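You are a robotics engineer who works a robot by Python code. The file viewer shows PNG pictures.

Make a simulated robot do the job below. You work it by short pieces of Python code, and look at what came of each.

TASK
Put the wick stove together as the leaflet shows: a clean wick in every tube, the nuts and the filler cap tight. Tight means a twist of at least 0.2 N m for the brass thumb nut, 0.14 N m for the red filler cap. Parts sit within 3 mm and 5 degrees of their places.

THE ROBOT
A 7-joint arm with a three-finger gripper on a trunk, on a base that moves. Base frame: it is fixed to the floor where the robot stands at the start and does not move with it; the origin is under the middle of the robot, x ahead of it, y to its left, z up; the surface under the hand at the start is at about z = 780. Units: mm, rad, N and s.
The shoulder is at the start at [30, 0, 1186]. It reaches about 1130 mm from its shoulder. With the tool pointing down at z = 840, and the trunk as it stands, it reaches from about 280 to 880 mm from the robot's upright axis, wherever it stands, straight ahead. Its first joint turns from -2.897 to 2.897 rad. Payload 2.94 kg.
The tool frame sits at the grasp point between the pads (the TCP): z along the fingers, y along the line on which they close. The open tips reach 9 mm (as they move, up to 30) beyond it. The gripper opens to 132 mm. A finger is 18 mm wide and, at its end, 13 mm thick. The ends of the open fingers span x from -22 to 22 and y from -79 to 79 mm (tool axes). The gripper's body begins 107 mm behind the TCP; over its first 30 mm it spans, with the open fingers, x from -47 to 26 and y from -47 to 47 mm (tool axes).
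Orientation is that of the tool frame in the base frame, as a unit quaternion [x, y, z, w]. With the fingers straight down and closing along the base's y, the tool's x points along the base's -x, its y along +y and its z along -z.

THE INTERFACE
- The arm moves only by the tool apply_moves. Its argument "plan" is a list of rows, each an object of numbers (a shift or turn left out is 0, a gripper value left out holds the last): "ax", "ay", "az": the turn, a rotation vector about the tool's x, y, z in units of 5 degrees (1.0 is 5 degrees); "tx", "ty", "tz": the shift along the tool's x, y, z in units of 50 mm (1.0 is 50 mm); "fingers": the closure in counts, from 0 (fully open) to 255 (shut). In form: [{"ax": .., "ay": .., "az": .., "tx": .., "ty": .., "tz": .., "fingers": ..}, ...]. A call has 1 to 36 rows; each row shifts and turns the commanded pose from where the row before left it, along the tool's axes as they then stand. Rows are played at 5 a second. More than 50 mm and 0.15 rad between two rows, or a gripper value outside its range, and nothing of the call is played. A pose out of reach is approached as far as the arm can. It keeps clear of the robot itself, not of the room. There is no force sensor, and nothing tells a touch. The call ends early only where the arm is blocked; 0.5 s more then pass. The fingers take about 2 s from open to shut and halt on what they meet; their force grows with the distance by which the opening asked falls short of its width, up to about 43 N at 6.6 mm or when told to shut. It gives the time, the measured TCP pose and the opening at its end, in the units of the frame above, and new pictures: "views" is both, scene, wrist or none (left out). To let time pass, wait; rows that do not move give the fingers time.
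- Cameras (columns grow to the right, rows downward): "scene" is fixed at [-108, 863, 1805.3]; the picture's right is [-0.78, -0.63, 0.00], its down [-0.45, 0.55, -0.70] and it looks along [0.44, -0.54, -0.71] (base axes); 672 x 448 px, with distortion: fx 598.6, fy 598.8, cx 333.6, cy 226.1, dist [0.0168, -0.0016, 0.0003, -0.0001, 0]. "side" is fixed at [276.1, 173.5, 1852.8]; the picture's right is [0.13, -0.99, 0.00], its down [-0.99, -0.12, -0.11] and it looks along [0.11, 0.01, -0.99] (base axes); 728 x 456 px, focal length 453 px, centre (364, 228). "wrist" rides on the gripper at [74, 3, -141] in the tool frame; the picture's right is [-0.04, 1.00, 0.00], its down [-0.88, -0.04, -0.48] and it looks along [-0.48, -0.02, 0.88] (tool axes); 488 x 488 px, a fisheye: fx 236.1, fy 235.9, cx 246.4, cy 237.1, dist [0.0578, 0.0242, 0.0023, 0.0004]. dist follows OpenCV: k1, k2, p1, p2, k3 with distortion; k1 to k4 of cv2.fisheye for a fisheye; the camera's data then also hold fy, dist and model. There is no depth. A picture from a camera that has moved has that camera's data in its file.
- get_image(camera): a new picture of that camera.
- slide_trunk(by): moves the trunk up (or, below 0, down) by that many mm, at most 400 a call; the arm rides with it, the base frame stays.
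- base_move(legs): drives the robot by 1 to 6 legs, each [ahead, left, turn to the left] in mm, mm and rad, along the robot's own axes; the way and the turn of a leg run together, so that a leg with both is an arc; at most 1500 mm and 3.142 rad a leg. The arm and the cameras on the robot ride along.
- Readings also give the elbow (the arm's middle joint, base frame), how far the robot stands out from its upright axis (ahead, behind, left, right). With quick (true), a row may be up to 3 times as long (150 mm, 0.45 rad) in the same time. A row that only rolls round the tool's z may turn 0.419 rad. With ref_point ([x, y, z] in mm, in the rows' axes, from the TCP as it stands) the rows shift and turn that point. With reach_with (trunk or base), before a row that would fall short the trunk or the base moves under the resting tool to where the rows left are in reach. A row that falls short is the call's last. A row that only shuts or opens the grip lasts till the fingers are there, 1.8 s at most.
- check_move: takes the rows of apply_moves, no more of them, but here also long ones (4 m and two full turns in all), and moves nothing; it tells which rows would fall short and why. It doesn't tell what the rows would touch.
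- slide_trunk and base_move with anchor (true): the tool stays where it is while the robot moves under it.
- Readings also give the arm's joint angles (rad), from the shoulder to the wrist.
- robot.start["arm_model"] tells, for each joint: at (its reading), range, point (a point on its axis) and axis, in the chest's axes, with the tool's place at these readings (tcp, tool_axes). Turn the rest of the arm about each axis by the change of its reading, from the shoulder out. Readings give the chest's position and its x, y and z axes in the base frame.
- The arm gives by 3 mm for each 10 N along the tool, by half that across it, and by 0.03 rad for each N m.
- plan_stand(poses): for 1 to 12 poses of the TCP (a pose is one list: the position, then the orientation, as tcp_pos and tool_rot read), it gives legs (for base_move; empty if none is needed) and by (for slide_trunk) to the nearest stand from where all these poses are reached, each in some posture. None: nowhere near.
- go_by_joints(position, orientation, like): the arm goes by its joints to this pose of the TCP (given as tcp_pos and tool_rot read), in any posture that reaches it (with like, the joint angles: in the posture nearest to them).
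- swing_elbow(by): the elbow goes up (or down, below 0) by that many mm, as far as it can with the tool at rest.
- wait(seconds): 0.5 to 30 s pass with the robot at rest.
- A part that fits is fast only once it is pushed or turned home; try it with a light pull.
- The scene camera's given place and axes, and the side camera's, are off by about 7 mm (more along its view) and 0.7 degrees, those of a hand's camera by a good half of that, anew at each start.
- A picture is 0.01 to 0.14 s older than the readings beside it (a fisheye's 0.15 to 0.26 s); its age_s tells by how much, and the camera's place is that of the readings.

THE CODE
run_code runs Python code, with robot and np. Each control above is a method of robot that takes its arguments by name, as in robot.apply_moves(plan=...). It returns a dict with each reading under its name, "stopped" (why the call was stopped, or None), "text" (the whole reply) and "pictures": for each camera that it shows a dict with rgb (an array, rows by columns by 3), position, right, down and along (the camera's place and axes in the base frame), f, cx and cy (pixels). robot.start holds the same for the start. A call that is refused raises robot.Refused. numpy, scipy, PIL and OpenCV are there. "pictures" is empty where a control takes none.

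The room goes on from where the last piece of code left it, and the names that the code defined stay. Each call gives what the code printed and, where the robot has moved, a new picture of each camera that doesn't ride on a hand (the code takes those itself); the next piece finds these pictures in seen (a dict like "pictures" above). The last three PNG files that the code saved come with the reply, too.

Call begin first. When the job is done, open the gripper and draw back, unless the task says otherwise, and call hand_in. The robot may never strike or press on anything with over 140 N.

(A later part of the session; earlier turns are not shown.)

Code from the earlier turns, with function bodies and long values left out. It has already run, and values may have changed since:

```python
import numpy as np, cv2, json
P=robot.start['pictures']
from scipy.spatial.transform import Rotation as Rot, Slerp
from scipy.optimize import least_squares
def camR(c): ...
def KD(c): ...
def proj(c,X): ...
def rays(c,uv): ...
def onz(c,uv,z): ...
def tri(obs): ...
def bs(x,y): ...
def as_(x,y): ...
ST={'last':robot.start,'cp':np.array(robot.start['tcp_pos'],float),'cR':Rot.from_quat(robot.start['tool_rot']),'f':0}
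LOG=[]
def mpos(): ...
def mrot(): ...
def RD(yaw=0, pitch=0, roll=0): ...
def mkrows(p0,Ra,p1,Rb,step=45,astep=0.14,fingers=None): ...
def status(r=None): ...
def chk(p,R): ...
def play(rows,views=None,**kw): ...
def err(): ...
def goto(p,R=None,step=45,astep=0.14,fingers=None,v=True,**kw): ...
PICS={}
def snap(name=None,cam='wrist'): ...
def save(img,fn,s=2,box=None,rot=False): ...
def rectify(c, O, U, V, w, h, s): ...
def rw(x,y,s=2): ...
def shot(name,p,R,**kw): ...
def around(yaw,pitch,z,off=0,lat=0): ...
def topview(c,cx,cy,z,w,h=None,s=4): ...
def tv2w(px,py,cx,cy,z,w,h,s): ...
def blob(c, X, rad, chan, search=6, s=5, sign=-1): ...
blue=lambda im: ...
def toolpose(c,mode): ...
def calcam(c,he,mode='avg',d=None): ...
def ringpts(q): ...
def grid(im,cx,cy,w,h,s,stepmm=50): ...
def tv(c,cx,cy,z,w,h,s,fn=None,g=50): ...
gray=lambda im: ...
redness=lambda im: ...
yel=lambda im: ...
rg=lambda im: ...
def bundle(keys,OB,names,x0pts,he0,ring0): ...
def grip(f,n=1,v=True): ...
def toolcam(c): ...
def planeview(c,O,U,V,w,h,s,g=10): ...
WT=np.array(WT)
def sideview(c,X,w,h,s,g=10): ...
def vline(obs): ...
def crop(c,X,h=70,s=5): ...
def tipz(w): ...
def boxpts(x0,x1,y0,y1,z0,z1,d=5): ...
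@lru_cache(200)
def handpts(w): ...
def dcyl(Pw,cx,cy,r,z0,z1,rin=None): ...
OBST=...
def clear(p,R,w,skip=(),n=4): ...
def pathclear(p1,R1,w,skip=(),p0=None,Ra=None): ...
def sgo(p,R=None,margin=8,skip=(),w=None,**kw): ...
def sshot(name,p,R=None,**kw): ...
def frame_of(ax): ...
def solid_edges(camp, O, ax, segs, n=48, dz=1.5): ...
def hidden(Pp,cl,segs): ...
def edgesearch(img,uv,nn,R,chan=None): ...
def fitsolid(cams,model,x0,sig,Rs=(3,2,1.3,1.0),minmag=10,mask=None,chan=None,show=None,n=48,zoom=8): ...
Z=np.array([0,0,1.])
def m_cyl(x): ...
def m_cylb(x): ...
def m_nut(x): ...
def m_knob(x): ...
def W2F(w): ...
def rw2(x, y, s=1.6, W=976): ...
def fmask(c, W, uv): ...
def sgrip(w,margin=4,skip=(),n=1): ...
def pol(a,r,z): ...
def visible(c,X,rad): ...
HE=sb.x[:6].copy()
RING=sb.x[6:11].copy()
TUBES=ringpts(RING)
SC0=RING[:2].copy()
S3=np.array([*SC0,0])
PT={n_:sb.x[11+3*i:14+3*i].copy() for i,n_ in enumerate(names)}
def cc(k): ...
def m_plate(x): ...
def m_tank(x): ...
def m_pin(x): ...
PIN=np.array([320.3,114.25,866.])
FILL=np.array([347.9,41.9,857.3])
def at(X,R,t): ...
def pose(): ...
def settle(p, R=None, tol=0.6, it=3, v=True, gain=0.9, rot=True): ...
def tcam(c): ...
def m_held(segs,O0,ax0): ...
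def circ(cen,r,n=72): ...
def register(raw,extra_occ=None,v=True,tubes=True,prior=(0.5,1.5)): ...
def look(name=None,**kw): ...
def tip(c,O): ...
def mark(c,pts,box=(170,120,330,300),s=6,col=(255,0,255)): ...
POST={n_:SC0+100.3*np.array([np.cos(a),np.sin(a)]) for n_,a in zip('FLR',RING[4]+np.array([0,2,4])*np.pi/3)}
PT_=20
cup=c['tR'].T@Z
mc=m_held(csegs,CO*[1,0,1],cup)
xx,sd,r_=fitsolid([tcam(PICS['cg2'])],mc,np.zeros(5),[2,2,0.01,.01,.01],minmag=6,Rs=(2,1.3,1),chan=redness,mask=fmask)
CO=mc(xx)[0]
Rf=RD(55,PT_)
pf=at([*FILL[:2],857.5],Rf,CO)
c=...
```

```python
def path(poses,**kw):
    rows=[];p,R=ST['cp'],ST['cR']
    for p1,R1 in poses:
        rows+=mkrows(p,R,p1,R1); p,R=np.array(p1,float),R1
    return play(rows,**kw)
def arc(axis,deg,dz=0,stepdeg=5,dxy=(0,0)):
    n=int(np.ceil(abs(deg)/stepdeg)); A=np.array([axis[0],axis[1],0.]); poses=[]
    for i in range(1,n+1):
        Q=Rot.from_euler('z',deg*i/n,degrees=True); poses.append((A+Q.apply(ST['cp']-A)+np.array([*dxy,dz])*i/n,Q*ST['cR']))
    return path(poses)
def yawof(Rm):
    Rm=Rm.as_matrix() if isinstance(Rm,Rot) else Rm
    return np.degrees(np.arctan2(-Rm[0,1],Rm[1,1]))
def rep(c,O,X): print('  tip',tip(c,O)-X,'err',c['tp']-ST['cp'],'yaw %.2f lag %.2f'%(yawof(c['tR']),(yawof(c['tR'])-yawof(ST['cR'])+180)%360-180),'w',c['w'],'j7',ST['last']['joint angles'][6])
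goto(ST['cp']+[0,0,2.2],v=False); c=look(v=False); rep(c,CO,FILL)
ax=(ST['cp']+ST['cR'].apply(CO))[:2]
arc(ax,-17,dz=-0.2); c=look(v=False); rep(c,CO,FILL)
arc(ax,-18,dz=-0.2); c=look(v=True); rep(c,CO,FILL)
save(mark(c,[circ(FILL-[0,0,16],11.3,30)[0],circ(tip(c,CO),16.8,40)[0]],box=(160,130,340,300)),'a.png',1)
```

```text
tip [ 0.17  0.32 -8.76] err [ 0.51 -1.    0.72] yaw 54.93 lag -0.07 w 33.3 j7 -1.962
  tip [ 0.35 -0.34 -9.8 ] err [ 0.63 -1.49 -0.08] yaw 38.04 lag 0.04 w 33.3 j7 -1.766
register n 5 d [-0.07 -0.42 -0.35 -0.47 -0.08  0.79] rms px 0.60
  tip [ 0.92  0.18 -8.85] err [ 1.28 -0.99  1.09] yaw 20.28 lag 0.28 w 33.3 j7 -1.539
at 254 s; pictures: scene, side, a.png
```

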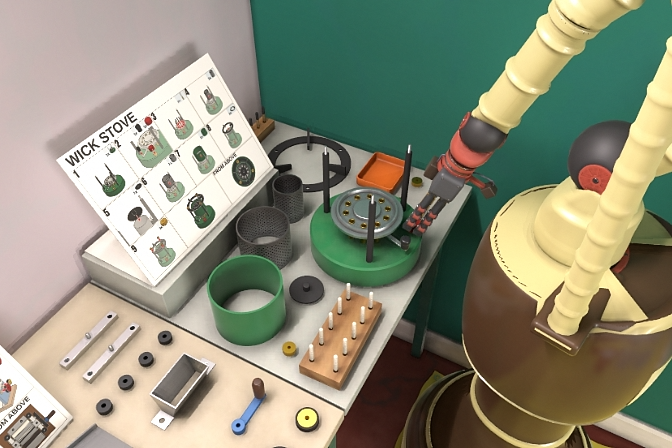

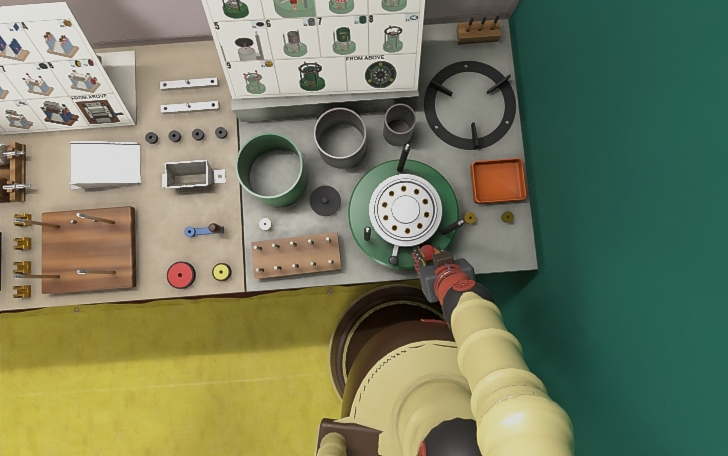

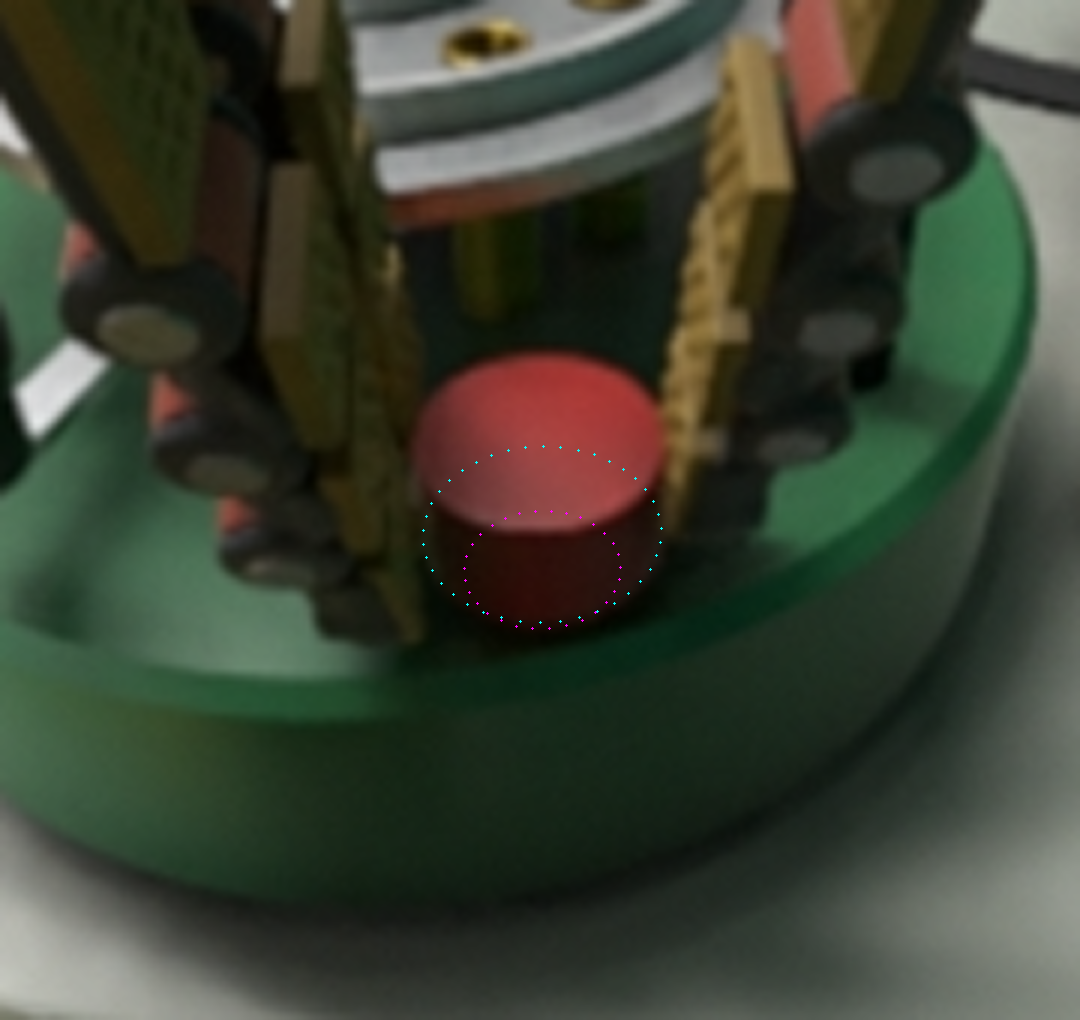

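```python
TP=np.array([0,0,30.])
def captop(c):
    x,sd,_=fitsolid([c],lambda x:(np.array([FILL[0],FILL[1],x[0]])+x[1]*c['tR'][:,1],Z,[dict(r=16.8,z0=-10,z1=0,e='t')]),[CAPZ[-1],0],[3,1],mask=fmask,chan=redness,Rs=(3,2,1.3,1)); return x
CAPZ=[865.5]
BIAS=np.array([0.7,-1.0,-1.0])
def capstroke(y0=68,y1=20,zt=853.5,wgrip=25,dz=-0.4):
    grip(W2F(42),0,v=False)
    ya=yawof(ST['cR']); n=int(abs(y0-ya)/7)+1; poses=[]
    for i in range(1,n+1):
        R=RD(ya+(y0-ya)*i/n,PT_); poses.append((at([*FILL[:2],zt],R,TP)-BIAS,R))
    path(poses); c=look(v=False); x=captop(c); CAPZ.append(x[0]); X=np.array([*FILL[:2],zt])
    print('open: captop %.2f side %.2f'%tuple(x),end=''); rep(c,TP,X)
    grip(W2F(wgrip),1,v=False)
    arc((ST['cp']+ST['cR'].apply(TP))[:2],y1-y0,dz=dz); c2=look(v=False); print('end:                       ',end=''); rep(c2,TP,X)
    return c,c2
print([clear(at([*FILL[:2],853.5],RD(y,PT_),TP),RD(y,PT_),42,('fill',),2) for y in(20,68)])
ims=[]
for i in range(3):
    c,c2=capstroke(); ims.append(c['rgb'][160:280,190:310])
save(np.hstack(ims[::-1]),'a.png',4.5,rot=True)
```

```text
[[(4.2, 'tips', 'tank'), (5.3, 'fing', 'plate')], [(6.7, 'tips', 'tank'), (8.2, 'fing', 'plate')]]
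open: captop 867.15 side 0.20  tip [-0.16  1.23  0.36] err [ 0.56  0.04 -0.71] yaw 67.78 lag -0.22 w 41.7 j7 -2.073
end:                         tip [ 0.54 -0.74  0.18] err [ 1.16 -1.81 -0.46] yaw 20.01 lag 0.01 w 32.9 j7 -1.513
open: captop 866.83 side 0.37  tip [-0.11  1.45  1.52] err [0.65 0.2  0.44] yaw 67.86 lag -0.14 w 42.0 j7 -2.072
end:                         tip [ 1.42 -0.18  2.5 ] err [ 1.85 -1.23  1.8 ] yaw 20.38 lag 0.38 w 33.0 j7 -1.522
open: captop 866.69 side 0.47  tip [-0.44  1.62  1.47] err [0.31 0.41 0.41] yaw 68.25 lag 0.25 w 41.5 j7 -2.066
end:                         tip [0.78 0.05 1.73] err [ 1.25 -1.08  1.04] yaw 20.16 lag 0.16 w 32.8 j7 -1.501
at 278 s; pictures: scene, side, a.png
```

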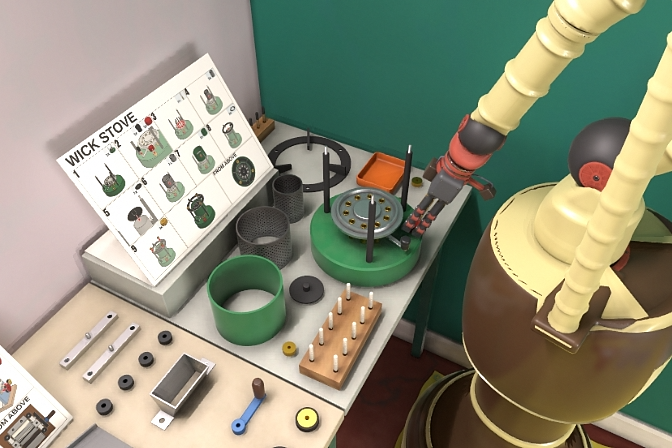

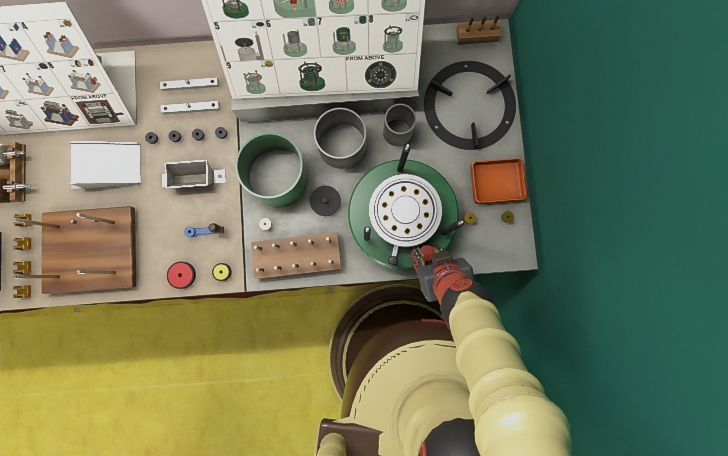

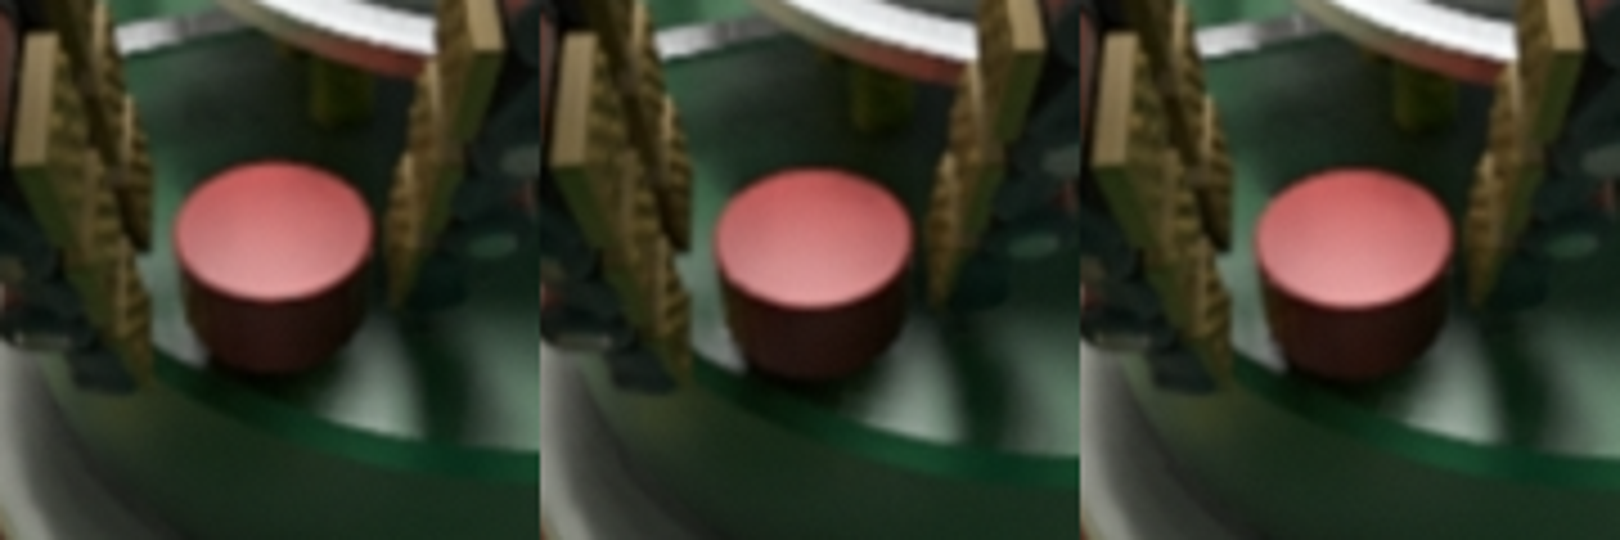

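```python
BIAS=np.array([0.7,-0.3,-0.3])
for i in range(5):
    c,c2=capstroke(); ims.append(c['rgb'][160:280,190:310])
save(np.hstack(ims[::-1][:4]),'a.png',3.5,rot=True)
```

```text
open: captop 866.59 side 0.83  tip [-1.22  1.95  1.27] err [-0.41  1.42  0.9 ] yaw 68.20 lag 0.20 w 41.6 j7 -2.061
end:                         tip [ 0.24 -0.32  1.12] err [ 0.7  -0.65  1.14] yaw 20.03 lag 0.03 w 33.1 j7 -1.489
open: captop 865.91 side 0.77  tip [-1.95  1.42  2.28] err [-1.15  0.74  1.86] yaw 68.15 lag 0.15 w 42.0 j7 -2.066
end:                         tip [-0.6  -0.25  2.39] err [-0.1  -0.63  2.41] yaw 20.42 lag 0.42 w 33.0 j7 -1.497
open: captop 865.70 side 0.88  tip [-2.85  0.81  3.38] err [-1.98  0.27  3.02] yaw 68.07 lag 0.07 w 41.8 j7 -2.054
end:                         tip [-1.21  0.29  2.86] err [-0.64 -0.27  2.89] yaw 20.34 lag 0.34 w 33.6 j7 -1.492
open: captop 865.65 side 1.26  tip [-2.48  1.25  2.79] err [-1.68  0.55  2.36] yaw 68.13 lag 0.13 w 42.1 j7 -2.066
end:                         tip [-2.24 -0.2   4.51] err [-1.73 -0.6   4.53] yaw 20.03 lag 0.03 w 33.2 j7 -1.484
open: captop 865.45 side 1.44  tip [-3.03  1.24  4.17] err [-2.2   0.72  3.81] yaw 67.87 lag -0.13 w 42.1 j7 -2.033
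end:                         tip [-1.99  0.25  4.11] err [-1.48 -0.23  4.11] yaw 20.18 lag 0.18 w 33.1 j7 -1.456
at 316 s; pictures: scene, side, a.png
```

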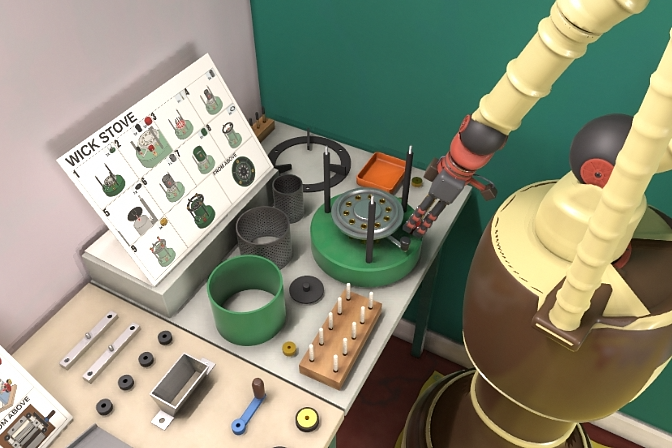

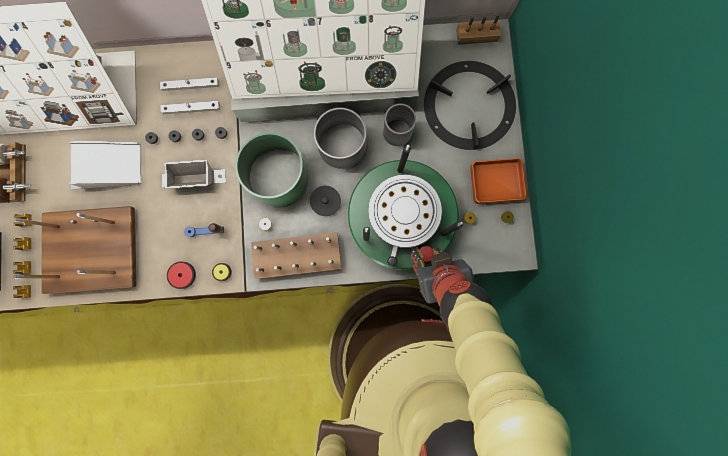

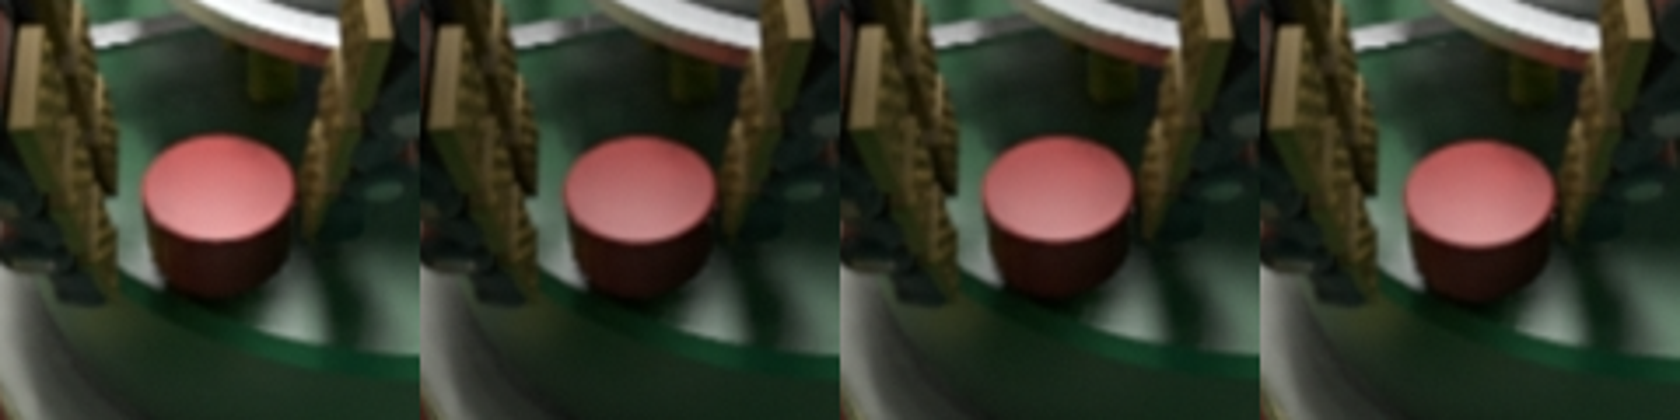

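```python
grip(W2F(42),1)
for l in LOG[-26:]: print(round(l[0],1),np.array(l[2])-l[1],l[3])
S=snap(None,'side')
save(np.hstack([P['side']['rgb'][135:285,335:480],S['rgb'][135:285,335:480]]),'a.png',5)
raw=snap(); c=calcam(raw,HE)
for i in range(10):
    if visible(c,TUBES[i],9): uv,W,sc_,rr=blob(c,TUBES[i],6,blue,search=6); print(i,W-TUBES[i],sc_,rr)
```

```text
grip 174 w 41.9 t 316.8
268.9 [ 1.74 -0.89  1.01] 33.0
271.2 [-0.06  0.91 -0.09] 41.5
273.1 [-0.16  0.81  0.21] 41.5
274.9 [-0.46 -0.19  1.41] 32.8
277.3 [ 1.44 -0.59  0.61] 32.8
278.6 [-1.06 -0.89  1.21] 41.6
280.4 [-0.56  1.81  1.51] 41.6
282.4 [-0.66  0.91  0.21] 33.1
284.8 [ 0.34 -0.39  0.61] 33.1
286.1 [-3.96  2.11  1.81] 42.0
287.8 [-1.56  1.11  2.01] 42.0
289.9 [0.44 0.71 1.61] 33.0
292.2 [-0.66  0.51  2.31] 33.0
293.5 [-2.36  1.41  1.41] 41.8
295.5 [-3.26  2.21  2.31] 41.8
297.6 [0.24 0.51 1.71] 33.6
300.0 [-0.76  0.41  2.31] 33.6
301.3 [-2.56  2.01  2.51] 42.1
303.0 [-4.16  0.11  1.81] 42.1
305.0 [-0.66  1.01  2.41] 33.2
307.4 [-1.66  0.81  3.81] 33.2
308.9 [-4.06  2.81  3.21] 42.1
310.9 [-2.96  1.61  4.21] 42.1
312.9 [-1.26  0.91  2.71] 33.1
315.4 [-1.46  0.81  3.91] 33.1
316.8 [-4.86  1.91  3.31] 41.9
0 [1.36 0.33 0.  ] 49.962704 6.355409388153173
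6 [-1.72  2.09  0.  ] 90.44764 5.9380367764548545
7 [-4.64 -0.25  0.  ] 85.06298 6.942368665801465
8 [-4.94 -0.65  0.  ] 63.091225 7.037433011808908
9 [-5.61 -1.2   0.  ] 58.798313 6.95637843482601
at 317 s; pictures: scene, side, a.png
```

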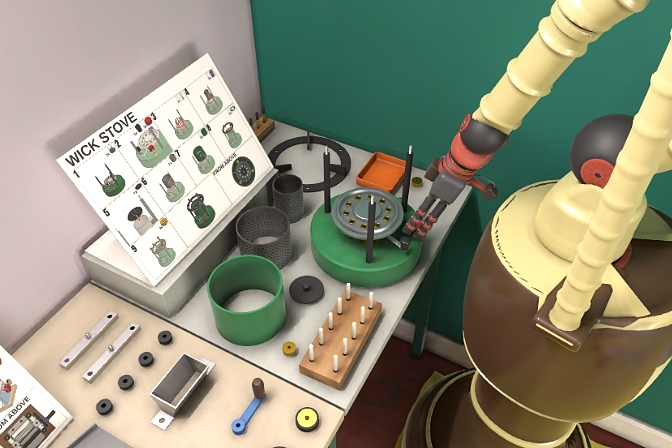

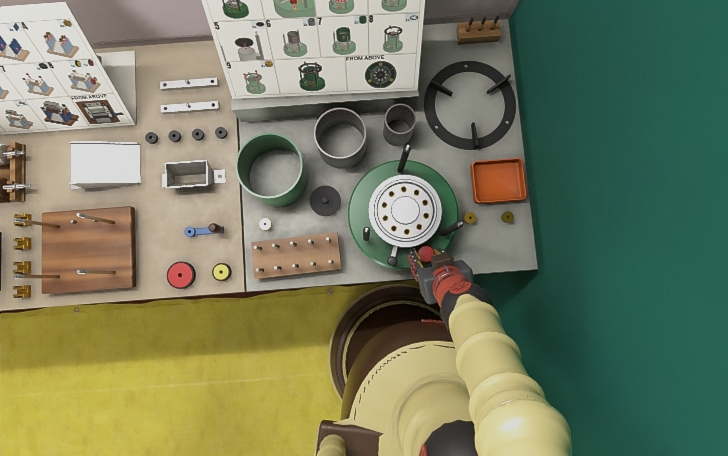

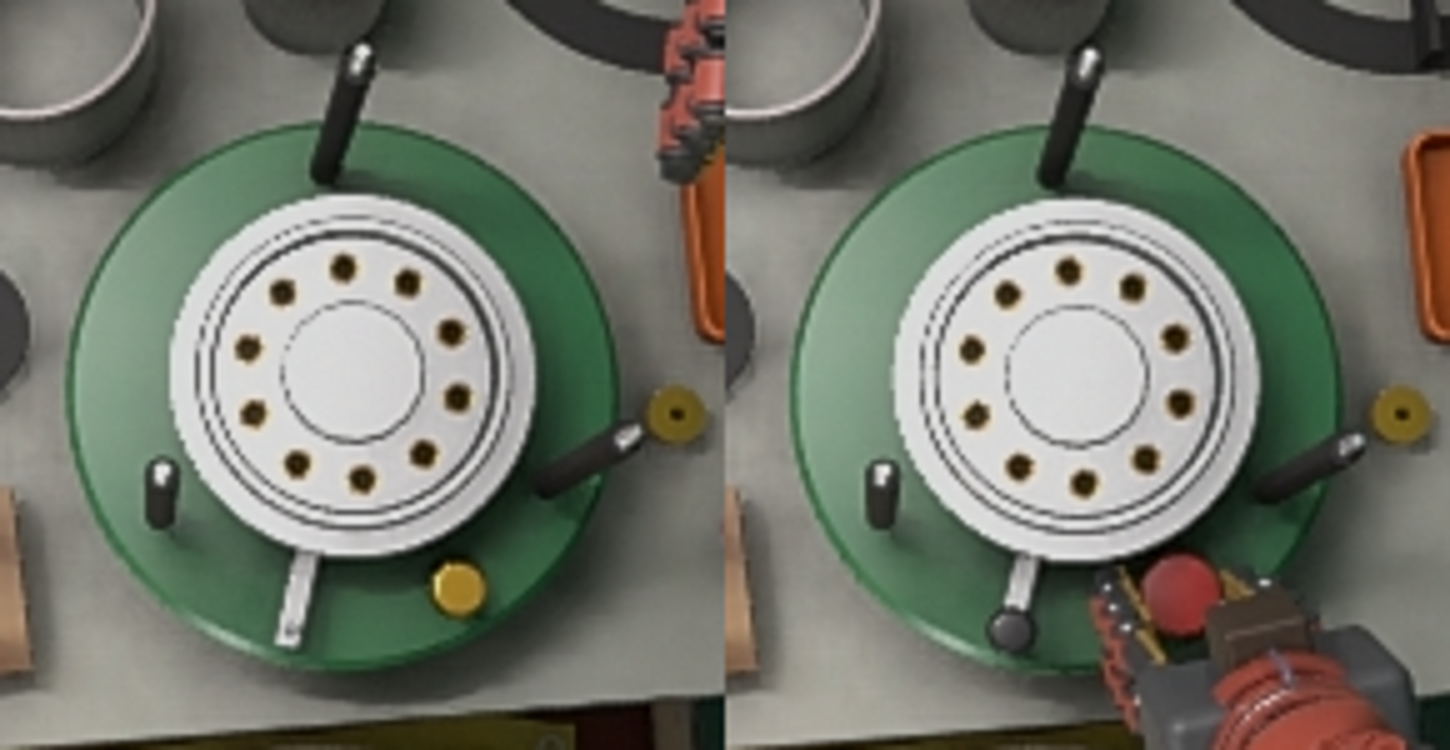

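```python
print(ST['last']['text'])
def reanchor():
    ST['last']=robot.wait(seconds=0.5); q,Rq,c=pose(); e=q-ST['cp']; ST['cp']=q.copy(); return e
print(reanchor())
goto(ST['cp']+ST['cR'].apply([0,0,-40]),step=15); goto(ST['cp']+[-10,-15,30]); print(reanchor())
ax=(ST['cp']+ST['cR'].apply(TP))[:2]; print(clear(ST['cp'],ST['cR'],42))
for i in range(4):
    arc(ax,48,stepdeg=7,dz=0.4); e1=err()[0]; arc(ax,-48,dz=-0.4); print(e1,err()[0],ST['last']['joint angles'],ST['last']['chest position'])
```

```text
time_s: 316.8
tcp_pos: [332.7, 40.6, 884.9]
tool_rot: [-0.17, 0.969, 0.035, 0.173]
gripper_width: 41.9
joint angles: [-0.028, -0.74, 1.424, 2.072, 1.157, 0.129, -1.454]
elbow: [52.5, 1.8, 1502.7]
joints allow a turn about the tool's z of: [6.109, -2.269]
trunk travel left (down, up): [-250.0, 290.0]
robot x, y, heading: [-1.7, 3.8, 0.003]
stands out: [362.0, 270.0, 272.0, 270.0]
chest position: [1.9, -0.5, 1191.7]
chest axes: [[1.0, 0.0001, -0.0007], [-0.0001, 1.0, -0.0005], [0.0007, 0.0005, 1.0]]
[-4.73  1.48  3.76]
t 318.4 tcp [321.2, 35.5, 923.7] err [1.22 0.01 0.76] [ 0.6  -0.14 -0.01] w 41.9
t 319.0 tcp [310.7, 19.8, 953.1] err [ 0.72 -0.69  0.16] [ 0.71  0.01 -0.12] w 41.9
[ 0.81 -1.06 -0.01]
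[(50.8, 'tips', 'plate'), (53.7, 'tips', 'postR'), (55.2, 'tips', 'rim'), (56.0, 'tips', 'lever')]
[1.52 0.07 0.87] [0.42 0.17 1.07] [0.068, -0.651, 1.084, 2.307, 1.044, 0.169, -1.433] [0.5, 1.3, 1205.5]
[-0.08  0.17 -0.53] [-1.78  1.37  0.07] [0.072, -0.668, 1.096, 2.306, 1.025, 0.175, -1.414] [-0.5, 0.2, 1205.7]
[-1.08  0.67  1.17] [-1.78  0.47  1.27] [0.075, -0.674, 1.103, 2.302, 1.016, 0.18, -1.41] [2.4, 0.6, 1206.5]
[0.02 1.47 1.07] [-1.88  0.97  0.77] [0.079, -0.682, 1.105, 2.302, 1.0, 0.185, -1.393] [2.4, 0.7, 1206.0]
at 336 s; pictures: scene, side
```

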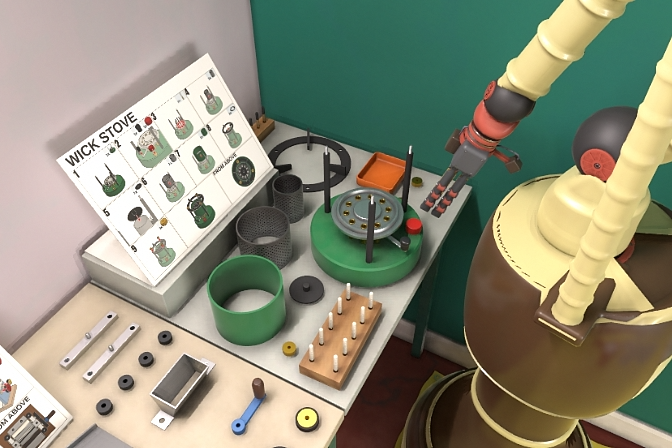

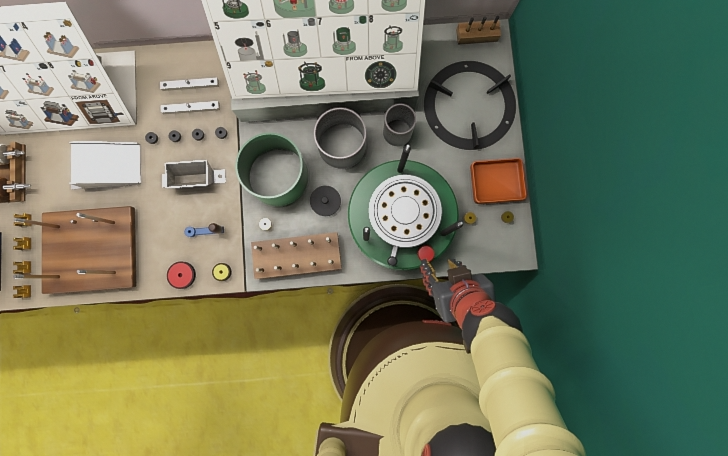

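```python
def fixcam(c,d):
    o=dict(c); o['position']=c['position']+d[:3]; Rc=Rot.from_rotvec(d[3:]/1000).as_matrix()@camR(c); o['right'],o['down'],o['along']=Rc.T; return o
sd0=P['side']; sc0=P['scene']
def bs(x,y): return (200+(x+.5)/3.5-.5,(y+.5)/3.5-.5)
L=[(TUBES.mean(0),bs(720,733)),(PT['nutA']*[1,1,0]+[0,0,796],bs(228,783)),(np.array([446.3,-59.9,796]),bs(946,761)),(np.array([459.4,-148,796]),bs(1077,758)),(PT['h0'],bs(828,444)),(PT['h1'],bs(1075,428)),(PT['h2'],bs(931,231)),(np.array([*POST['F'],1030]),bs(725,512)),(np.array([*POST['L'],1030]),bs(585,800)),(np.array([*POST['R'],1030]),bs(915,777))]
s=least_squares(lambda d:np.r_[(proj(fixcam(sd0,d),[l[0] for l in L])-[l[1] for l in L]).ravel()/0.4,d[:3]/8,d[3:]/12],np.zeros(6)); DS=s.x; print(DS,s.fun[:-6]*.4)
def tubes_in(c,T,search=4):
    return np.array([blob(c,X,6,blue,search=search)[1] for X in T])
def rigid2(A,B):
    a=A[:,:2]-A[:,:2].mean(0); b=B[:,:2]-B[:,:2].mean(0); th=np.arctan2((a[:,0]*b[:,1]-a[:,1]*b[:,0]).sum(),(a*b).sum())
    Q=np.array([[np.cos(th),-np.sin(th)],[np.sin(th),np.cos(th)]]); return th,B[:,:2].mean(0)-Q@A[:,:2].mean(0),Q
T_old=tubes_in(fixcam(sd0,DS),TUBES); print((T_old-TUBES).mean(0))
news=[tubes_in(fixcam(snap(None,'side'),DS),TUBES,6) for _ in range(4)]
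for Tn in news: th,t,Q=rigid2(T_old,Tn); print(np.degrees(th),Tn.mean(0)-T_old.mean(0))
RING0=RING.copy(); FILL0=FILL.copy(); PIN0=PIN.copy(); SIDEOFF=(T_old-TUBES).mean(0)
def setstove(cx,cy,ang):
    global RING,TUBES,SC0,S3,FILL,PIN,POST
    RING=RING.copy(); RING[[0,1,4]]=cx,cy,ang; TUBES=ringpts(RING); SC0=RING[:2].copy(); S3=np.array([*SC0,0])
    Q=Rot.from_euler('z',ang-RING0[4]); FILL=S3+Q.apply(FILL0-[*RING0[:2],0]); PIN=S3+Q.apply(PIN0-[*RING0[:2],0])
    POST={n_:SC0+100.3*np.array([np.cos(a),np.sin(a)]) for n_,a in zip('FLR',RING[4]+np.array([0,2,4])*np.pi/3)}
    for k in('plate','rim','boss','tank','s_inner','s_outer','s_green','s_ring'):
        if k in OBST: OBST[k]=(*SC0,*OBST[k][2:])
    for n_,p in POST.items():
        for k in('post','stud','snut'):
            if k+n_ in OBST: OBST[k+n_]=(*p,*OBST[k+n_][2:])
    OBST['lever']=(*PIN[:2],11,862,895); OBST['fill']=(*FILL[:2],17.5,842,867)
    print('stove',SC0,np.degrees(ang))
Tn=np.mean(news,0); th,t,Q=rigid2(T_old,Tn); d=Tn.mean(0)-T_old.mean(0)
setstove(RING0[0]+d[0],RING0[1]+d[1],RING0[4]+th); print(FILL)
```

```text
[ 1.43 -2.78  5.51  0.41  3.53 -6.23] [-0.33  0.09  0.16 -0.1  -0.13  0.27  0.09  0.08 -0.06  0.06 -0.14 -0.    0.17 -0.12  0.07 -0.4   0.18  0.45 -0.02 -0.29]
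[-0.03 -0.11  0.  ]
-1.0365806750265572 [-1.72  0.47  0.  ]
-1.0270867551064984 [-1.71  0.47  0.  ]
-1.0266519771578602 [-1.72  0.47  0.  ]
-1.0294188241835787 [-1.71  0.47  0.  ]
stove [430.19 101.67] 10.29220970114376
[345.13  43.89 857.3 ]
at 336 s; pictures: none, as the robot has not moved
```

```python
def capxy(c,z):
    x,sd,_=fitsolid([c],lambda x:(np.array([x[0],x[1],z]),Z,[dict(r=16.8,z0=-10,z1=0,e='t')]),FILL[:2],[3,3],mask=fmask,chan=redness,Rs=(4,2,1.3,1)); return x
def capoff(zt):
    c=look(v=False); x=captop(c); raw=cc(c); xy=capxy(raw,CAPZ[-1]); e=tip(raw,TP)-[*xy,zt]
    return e,x,c
def capstroke2(y0=68,y1=20,zt=853.5,wgrip=25,ff=np.zeros(2)):
    ya=yawof(ST['cR']); ax=(ST['cp']+ST['cR'].apply(TP))[:2]
    if abs(y0-ya)>1: arc(ax,y0-ya,stepdeg=7)
    for it in range(3):
        e,x,c=capoff(zt)
        if np.abs(e[:2]).max()<0.6 and abs(e[2])<1: break
        goto(ST['cp']-e*0.9,v=False)
    CAPZ.append(0.5*(x[0]+CAPZ[-1])); l0=yawof(c['tR'])-yawof(ST['cR'])
    print('start e',e,'captop %.2f side %.2f lag %.2f'%(*x,l0),end=' | ')
    grip(W2F(wgrip),1,v=False)
    arc((ST['cp']+ST['cR'].apply(TP))[:2],y1-y0,dz=-0.3,dxy=ff); c2=look(v=False); l1=yawof(c2['tR'])-yawof(ST['cR']); j7=ST['last']['joint angles'][6]; w=c2['w']
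    grip(W2F(43),0,v=False); e,x,c3=capoff(zt); l2=yawof(c3['tR'])-yawof(ST['cR'])
    print('end e',e,'captop %.2f lag held %.2f free %.2f'%(x[0],l1,l2),'w',w)
    goto(ST['cp']-e*0.9,v=False)
    return e,c,c2,c3
reanchor(); Rf=RD(45,PT_); p=at([*FILL[:2],853.5],Rf,TP)
sgo(p+Rf.apply([0,0,-35]),Rf,skip=('fill',)); settle(p+Rf.apply([0,0,-35]),Rf,tol=1,it=1); ST['cp']=pose()[0]
sgo(p,Rf,step=10,skip=('fill',),margin=3)
e,x,c=capoff(853.5); print(e,x); goto(ST['cp']-e*0.9)
for i in range(2): e,c,c2,c3=capstroke2()
```

```text
clear (20.6, 'fing', 'postR', np.float64(1.0))
t 338.0 tcp [328.9, 28.4, 915.4] err [-0.51  0.23  0.82] [ 0.97  0.58 -0.02] w 41.9
 settle 0 [ 0.02 -0.04 -0.58] [-0.9  -0.59  0.01]
 settle 1 [ 0.03 -0.46  0.49] [0.04 0.04 0.04]
clear (5.3, 'tips', 'tank', np.float64(1.0))
t 340.8 tcp [338.0, 38.1, 881.9] err [0.12 1.47 0.21] [ 0.74  0.24 -0.09] w 41.9
[-0.52  1.29  1.48] [864.37  -0.1 ]
t 341.9 tcp [338.5, 36.9, 881.1] err [0.15 1.43 0.74] [ 0.74  0.24 -0.09] w 41.9
start e [-0.01  0.08 -0.29] captop 865.00 side 0.03 lag -0.05 | end e [-0.72  1.42 -0.  ] captop 864.39 lag held 0.12 free 0.07 w 32.9
start e [ 0.36  0.64 -0.08] captop 864.86 side 0.38 lag -0.01 | end e [-1.41  0.18 -0.29] captop 864.49 lag held 0.03 free 0.06 w 33.0
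at 362 s; pictures: scene, side
```

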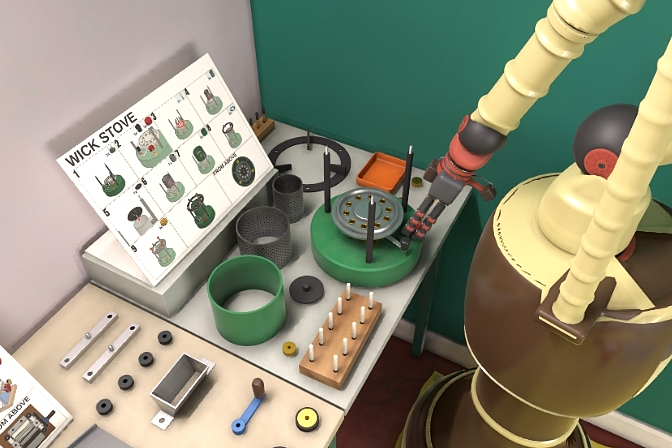

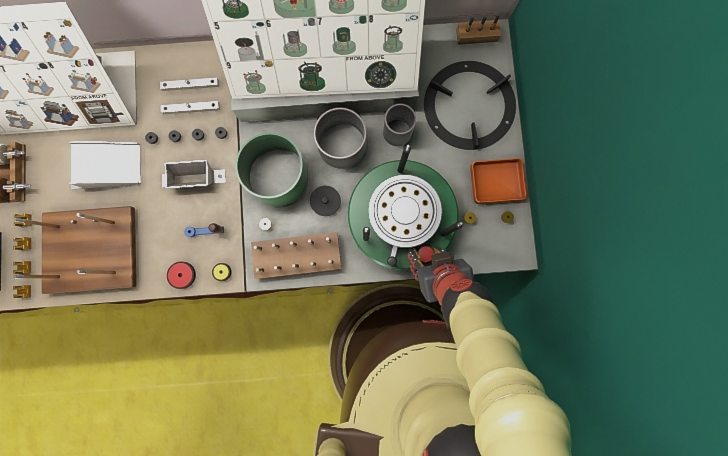

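```python
def reanchor():
    ST['last']=robot.wait(seconds=0.5); q,Rq,c=pose(); e=q-ST['cp']; er=np.degrees((Rq*ST['cR'].inv()).as_rotvec()); ST['cp']=q.copy(); ST['cR']=Rq; return e,er
def sidestove(n=2):
    Tn=np.mean([tubes_in(fixcam(snap(None,'side'),DS),TUBES,4) for _ in range(n)],0); th,t,Q=rigid2(T_old,Tn); d=Tn.mean(0)-T_old.mean(0)
    return RING0[0]+d[0],RING0[1]+d[1],RING0[4]+th
for i in range(5):
    e,c,c2,c3=capstroke2(ff=np.array([1.0,-0.6])); s=sidestove(); print('   stove %.2f %.2f %.2f'%(s[0],s[1],np.degrees(s[2])))
```

```text
start e [0.22 0.45 0.15] captop 864.45 side 0.33 lag -0.10 | end e [ 0.12 -0.27  0.17] captop 864.34 lag held 0.21 free 0.23 w 33.1
   stove 429.95 101.67 10.14
start e [0.05 0.03 0.44] captop 864.07 side 0.54 lag -0.14 | end e [ 0.03 -0.32 -0.45] captop 864.29 lag held 0.14 free 0.11 w 33.1
   stove 429.95 101.67 10.13
start e [0.25 0.77 0.25] captop 864.00 side 0.34 lag -0.26 | end e [-0.3  -1.   -0.23] captop 863.73 lag held 0.02 free 0.07 w 33.1
   stove 429.90 101.69 10.11
start e [-0.19 -0.09 -0.32] captop 863.66 side 0.39 lag -0.05 | end e [ 0.09 -0.3  -0.25] captop 863.11 lag held 0.02 free 0.08 w 33.7
   stove 429.90 101.69 10.11
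start e [ 0.12  0.29 -0.71] captop 863.46 side 0.33 lag 0.11 | end e [-0.07 -1.15 -0.13] captop 863.22 lag held 0.50 free -0.07 w 33.5
   stove 429.91 101.69 10.10
at 414 s; pictures: scene, side
```

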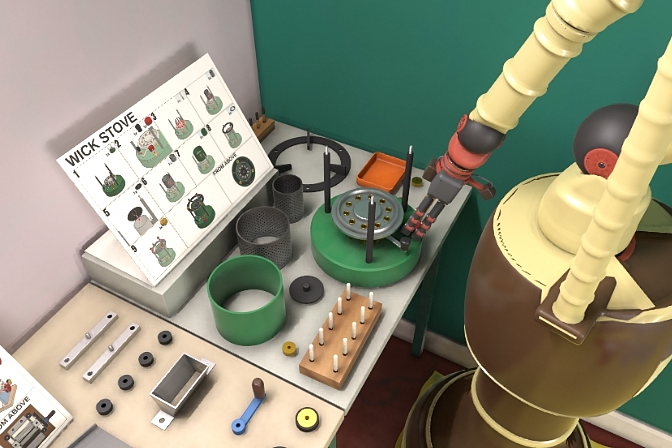

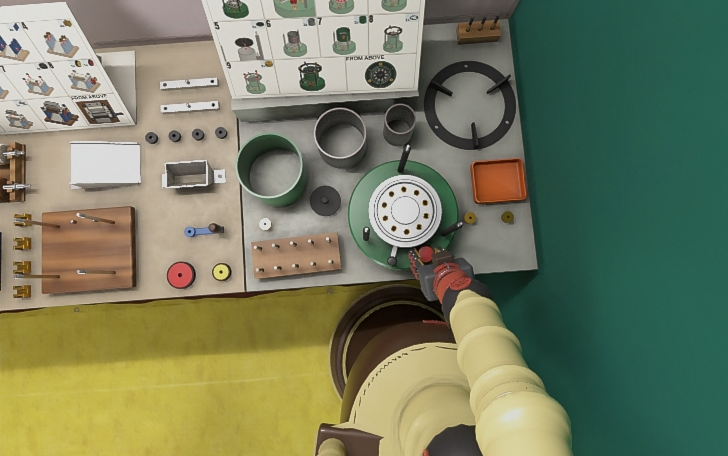

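```python
setstove(*sidestove())
e,c,c2,c3=capstroke2(y0=45,y1=27,ff=np.array([0.4,-0.2])); s=sidestove(); print('   stove %.2f %.2f %.2f'%(s[0],s[1],np.degrees(s[2])))
print([round(yawof(Rot.from_quat(k['rot'])),2) for k in(c2,c3)],[round(yawof(toolpose(k,'cam')[1]),2) for k in (PICS['cp0'],)])
save(np.hstack([k['rgb'][160:280,190:310] for k in(c3,c2,c)]),'a.png',4.5,rot=True)
```

```text
stove [429.91 101.69] 10.108736611234457
start e [-0.   -0.24  0.56] captop 862.16 side -0.10 lag 0.07 | end e [-0.71 -1.02  0.4 ] captop 863.14 lag held 0.85 free 0.27 w 33.1
   stove 429.91 101.69 10.11
[np.float64(27.8), np.float64(27.31)] [np.float64(54.92)]
at 421 s; pictures: scene, side, a.png
```

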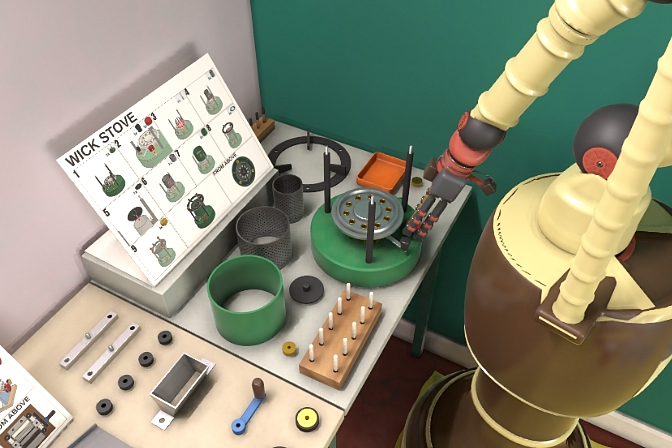

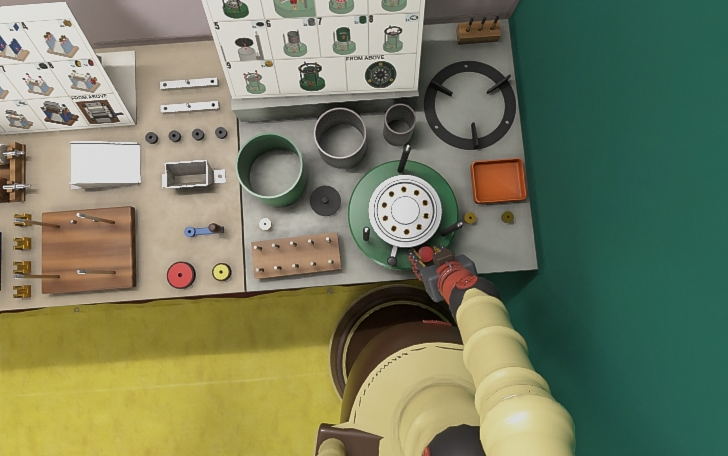

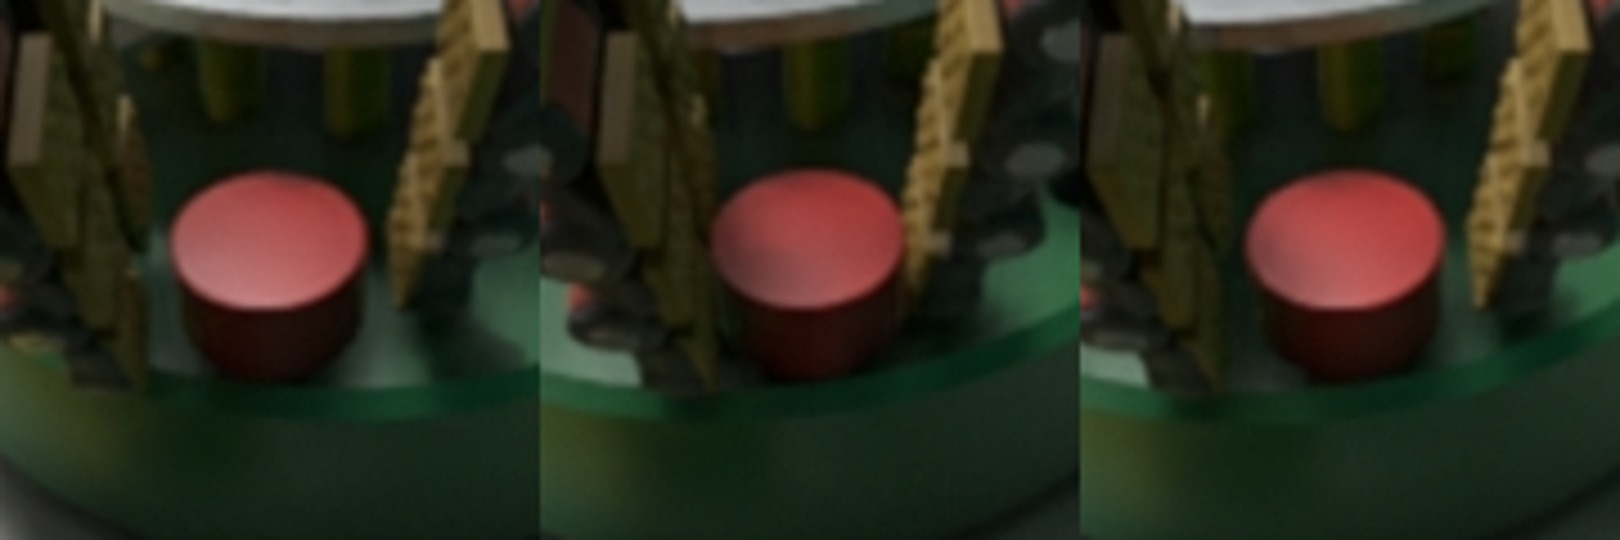

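```python
print(reanchor()); goto(ST['cp']+ST['cR'].apply([0,0,-45]),step=15); OBST['fill']=(*FILL[:2],17.5,842,864)
sgo([290,-10,960],RD(20,10))
cams=[cc(k) for k in('wk0','wk1','wk2')]
WF=[]
for i in range(10):
    x,sd,r_=fitsolid(cams,lambda x:(np.array([x[0],x[1],x[3]]),[np.radians(x[4]),np.radians(x[5]),1],[dict(r=x[2],z0=-42,z1=0,e='ts',ns=14)]),[*WT[i,:2],3.8,858,0,0],[2,2,1,2,1,1],mask=fmask,Rs=(2,1.3,1),n=24); WF.append(x); print(i,x,r_)
WF=np.array(WF)
def wgrid(q): 
    u=np.array([np.cos(q[2]),np.sin(q[2])]); v=np.array([u[1],-u[0]]); return np.array([q[:2]+u*q[3]*(j-2)+v*q[4]*(0.5-r) for r in(0,1) for j in range(5)])
s=least_squares(lambda q:(wgrid(q)-WF[:,:2]).ravel(),[310,335,np.radians(103),40,50]); print(s.x,np.degrees(s.x[2]),s.fun.reshape(-1,2).T); WG=s.x
WPITCH=30; GP=np.array([7,0,28.5])
for i in range(10):
    best=[]
    for yaw in range(-140,-75,10):
        R=RD(yaw,WPITCH); p=at([*TUBES[i,:2],912],R,GP); best.append((min(clear(p,R,20,('plate','rim','boss'),1)[0][0],clear(p+[0,0,60],R,8,('plate','rim','boss'),1)[0][0]),yaw))
    print(i,best)
```

```text
(array([-0.99,  1.38,  4.01]), array([0.81, 0.55, 0.23]))
t 422.7 tcp [324.3, 33.1, 922.2] err [ 0.28  1.3  -1.26] [ 0.03 -0.03  0.08] w 43.2
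clear (19.7, 'tips', 'plate', np.float64(0.0))
t 423.6 tcp [291.0, -10.0, 960.1] err [1.  0.  0.1] [ 0.48 -0.17  0.04] w 43.2
0 [352.28 262.82   3.69 858.43  -0.54   2.42] 0.19303515504582214
1 [342.92 301.44   3.58 858.19  -0.03   0.73] 0.22634137232971663
2 [333.58 340.53   3.76 857.96  -0.02   1.07] 0.1727093130835831
3 [324.32 378.99   3.99 857.03   0.43   0.65] 0.17017248255519293
4 [315.1  418.58   3.72 858.43   1.09   2.06] 0.21017065305973207
5 [303.4  251.07   3.7  858.65   0.31  -0.49] 0.15195141224421602
6 [294.15 289.67   3.8  857.9    0.06  -0.33] 0.19327812331951955
7 [284.87 328.57   3.83 857.59   0.23  -0.05] 0.19003345585216122
8 [275.34 367.62   3.41 858.19  -0.35   0.37] 0.2111279901112365
9 [266.34 406.73   3.47 858.59   0.48   0.22] 0.22930547720723674
[309.23 334.6    1.81  40.01  50.21] 103.44783086591481 [[-0.02  0.03  0.07  0.02 -0.07  0.02 -0.03 -0.05  0.17 -0.14]
 [-0.21  0.09 -0.09  0.37 -0.31 -0.13  0.18  0.19  0.06 -0.14]]
0 [(-6.3, -140), (-6.8, -130), (-3.7, -120), (0.6, -110), (5.1, -100), (10.2, -90), (12.7, -80)]
1 [(6.8, -140), (14.0, -130), (19.0, -120), (24.3, -110), (27.0, -100), (27.6, -90), (26.0, -80)]
2 [(30.4, -140), (39.0, -130), (38.6, -120), (36.1, -110), (32.0, -100), (23.4, -90), (15.7, -80)]
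3 [(17.1, -140), (16.7, -130), (13.7, -120), (10.9, -110), (3.6, -100), (-3.2, -90), (-6.0, -80)]
4 [(16.3, -140), (8.5, -130), (1.2, -120), (-4.7, -110), (-5.9, -100), (-5.3, -90), (-2.3, -80)]
5 [(28.5, -140), (19.2, -130), (8.0, -120), (-1.7, -110), (-1.7, -100), (-1.4, -90), (-1.4, -80)]
6 [(19.7, -140), (19.5, -130), (21.5, -120), (16.4, -110), (8.1, -100), (13.7, -90), (8.8, -80)]
7 [(1.9, -140), (19.1, -130), (15.9, -120), (25.5, -110), (28.5, -100), (26.6, -90), (18.2, -80)]
8 [(3.1, -140), (0.4, -130), (-2.4, -120), (1.1, -110), (13.9, -100), (26.2, -90), (35.7, -80)]
9 [(-2.1, -140), (-6.3, -130), (-7.1, -120), (-6.3, -110), (1.3, -100), (9.0, -90), (15.8, -80)]
at 424 s; pictures: scene, side
```

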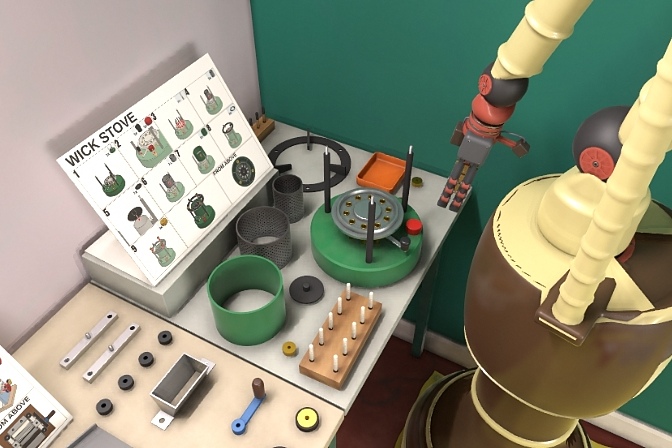

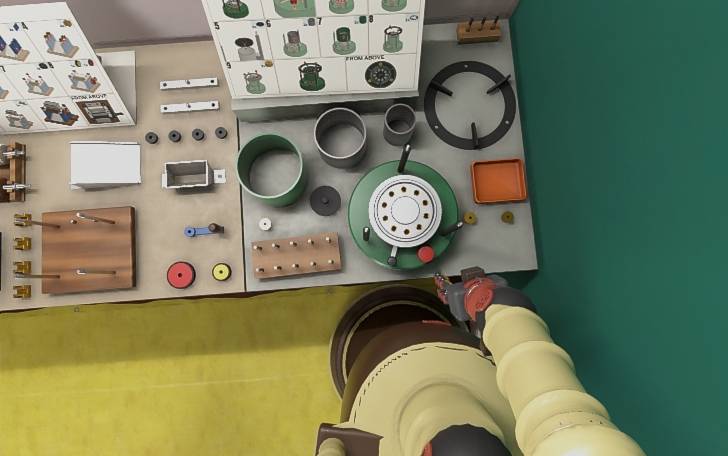

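```python
WK=np.c_[wgrid(WG),np.full(10,858.)]; WYAW=np.degrees(WG[2])-180
for i in range(10): OBST['wick%d'%i]=(*WK[i,:2],4,800,858)
GP=np.array([6,0,28.5]); GD=25
Rw=RD(WYAW,WPITCH)
for i in (9,4,3,0,5):
    p=at(WK[i]-[0,0,GD],Rw,GP); print(i,clear(p,Rw,20,['wick%d'%j for j in range(10) if j%5>=i%5 and (j%5>i%5 or j==i)],3))
sgrip(20)
sgo([270,100,1000],RD(0,10)); sgo([275,300,1000],RD(-30,15)); 
p=at(WK[9]-[0,0,GD],Rw,GP)
sgo(p+[0,0,80],Rw); print(reanchor()); sgo(p+[0,0,40],Rw,step=20)
ST['last']=robot.wait(seconds=0.5); c=cc(snap('wp0')); print(c['tp']-p,ST['last']['text'])
save(mark(c,[np.vstack([circ(WK[i],3.75,12)[0] for i in range(10)]),np.vstack([circ(WK[i]-[0,0,46.5],4.5,12)[0] for i in range(10)])],box=(150,100,350,300),s=5),'a.png',1)
```

```text
9 [(14.3, 'tips', 'wick8'), (15.2, 'fing', 'wick4'), (23.2, 'tips', 'wick4')]
4 [(14.3, 'tips', 'wick3'), (15.2, 'fing', 'wick9'), (23.2, 'tips', 'wick9')]
3 [(14.3, 'tips', 'wick2'), (15.2, 'fing', 'wick8'), (23.2, 'tips', 'wick8')]
0 [(15.2, 'fing', 'wick5'), (23.2, 'tips', 'wick5'), (26.0, 'tips', 'tank')]
5 [(15.2, 'fing', 'wick0'), (23.2, 'tips', 'wick0'), (38.7, 'tips', 'tank')]
grip 216 w 20.0 t 424.7
clear (69.7, 'tips', 'lever', np.float64(0.6))
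t 426.1 tcp [269.6, 100.0, 1000.1] err [-0.4 -0.   0.1] [-0.09  0.02 -0.24] w 20.0
clear (55.5, 'tips', 'postL', np.float64(0.35))
t 428.3 tcp [276.4, 299.0, 999.6] err [ 1.4 -1.  -0.4] [ 0.15  0.21 -0.03] w 20.0
clear (48.0, 'tips', 'wick9', np.float64(1.0))
t 430.2 tcp [267.6, 416.1, 941.1] err [3.51 0.7  0.42] [-0.06  0.06 -0.01] w 20.0
(array([2.87, 0.3 , 0.4 ]), array([0.13, 0.15, 0.1 ]))
clear (12.9, 'tips', 'wick9', np.float64(1.0))
t 431.6 tcp [264.6, 415.6, 898.9] err [ 0.51  0.2  -1.78] [ 0.06 -0.07 -0.23] w 20.0
[ 0.31 -0.77 40.01] time_s: 432.1
tcp_pos: [264.4, 415.4, 900.8]
tool_rot: [0.601, 0.757, -0.159, 0.202]
gripper_width: 20.0
joint angles: [-1.215, 0.469, 0.583, 1.504, -0.325, 1.049, 2.787]
elbow: [140.9, 299.6, 1454.2]
trunk travel left (down, up): [-244.0, 296.0]
robot x, y, heading: [-1.6, 3.8, 0.003]
stands out: [301.0, 270.0, 601.0, 270.0]
chest position: [0.8, 3.4, 1182.7]
chest axes: [[1.0, 0.0, -0.0011], [0.0, 1.0, -0.0025], [0.0011, 0.0025, 1.0]]
at 432 s; pictures: scene, side, a.png
```

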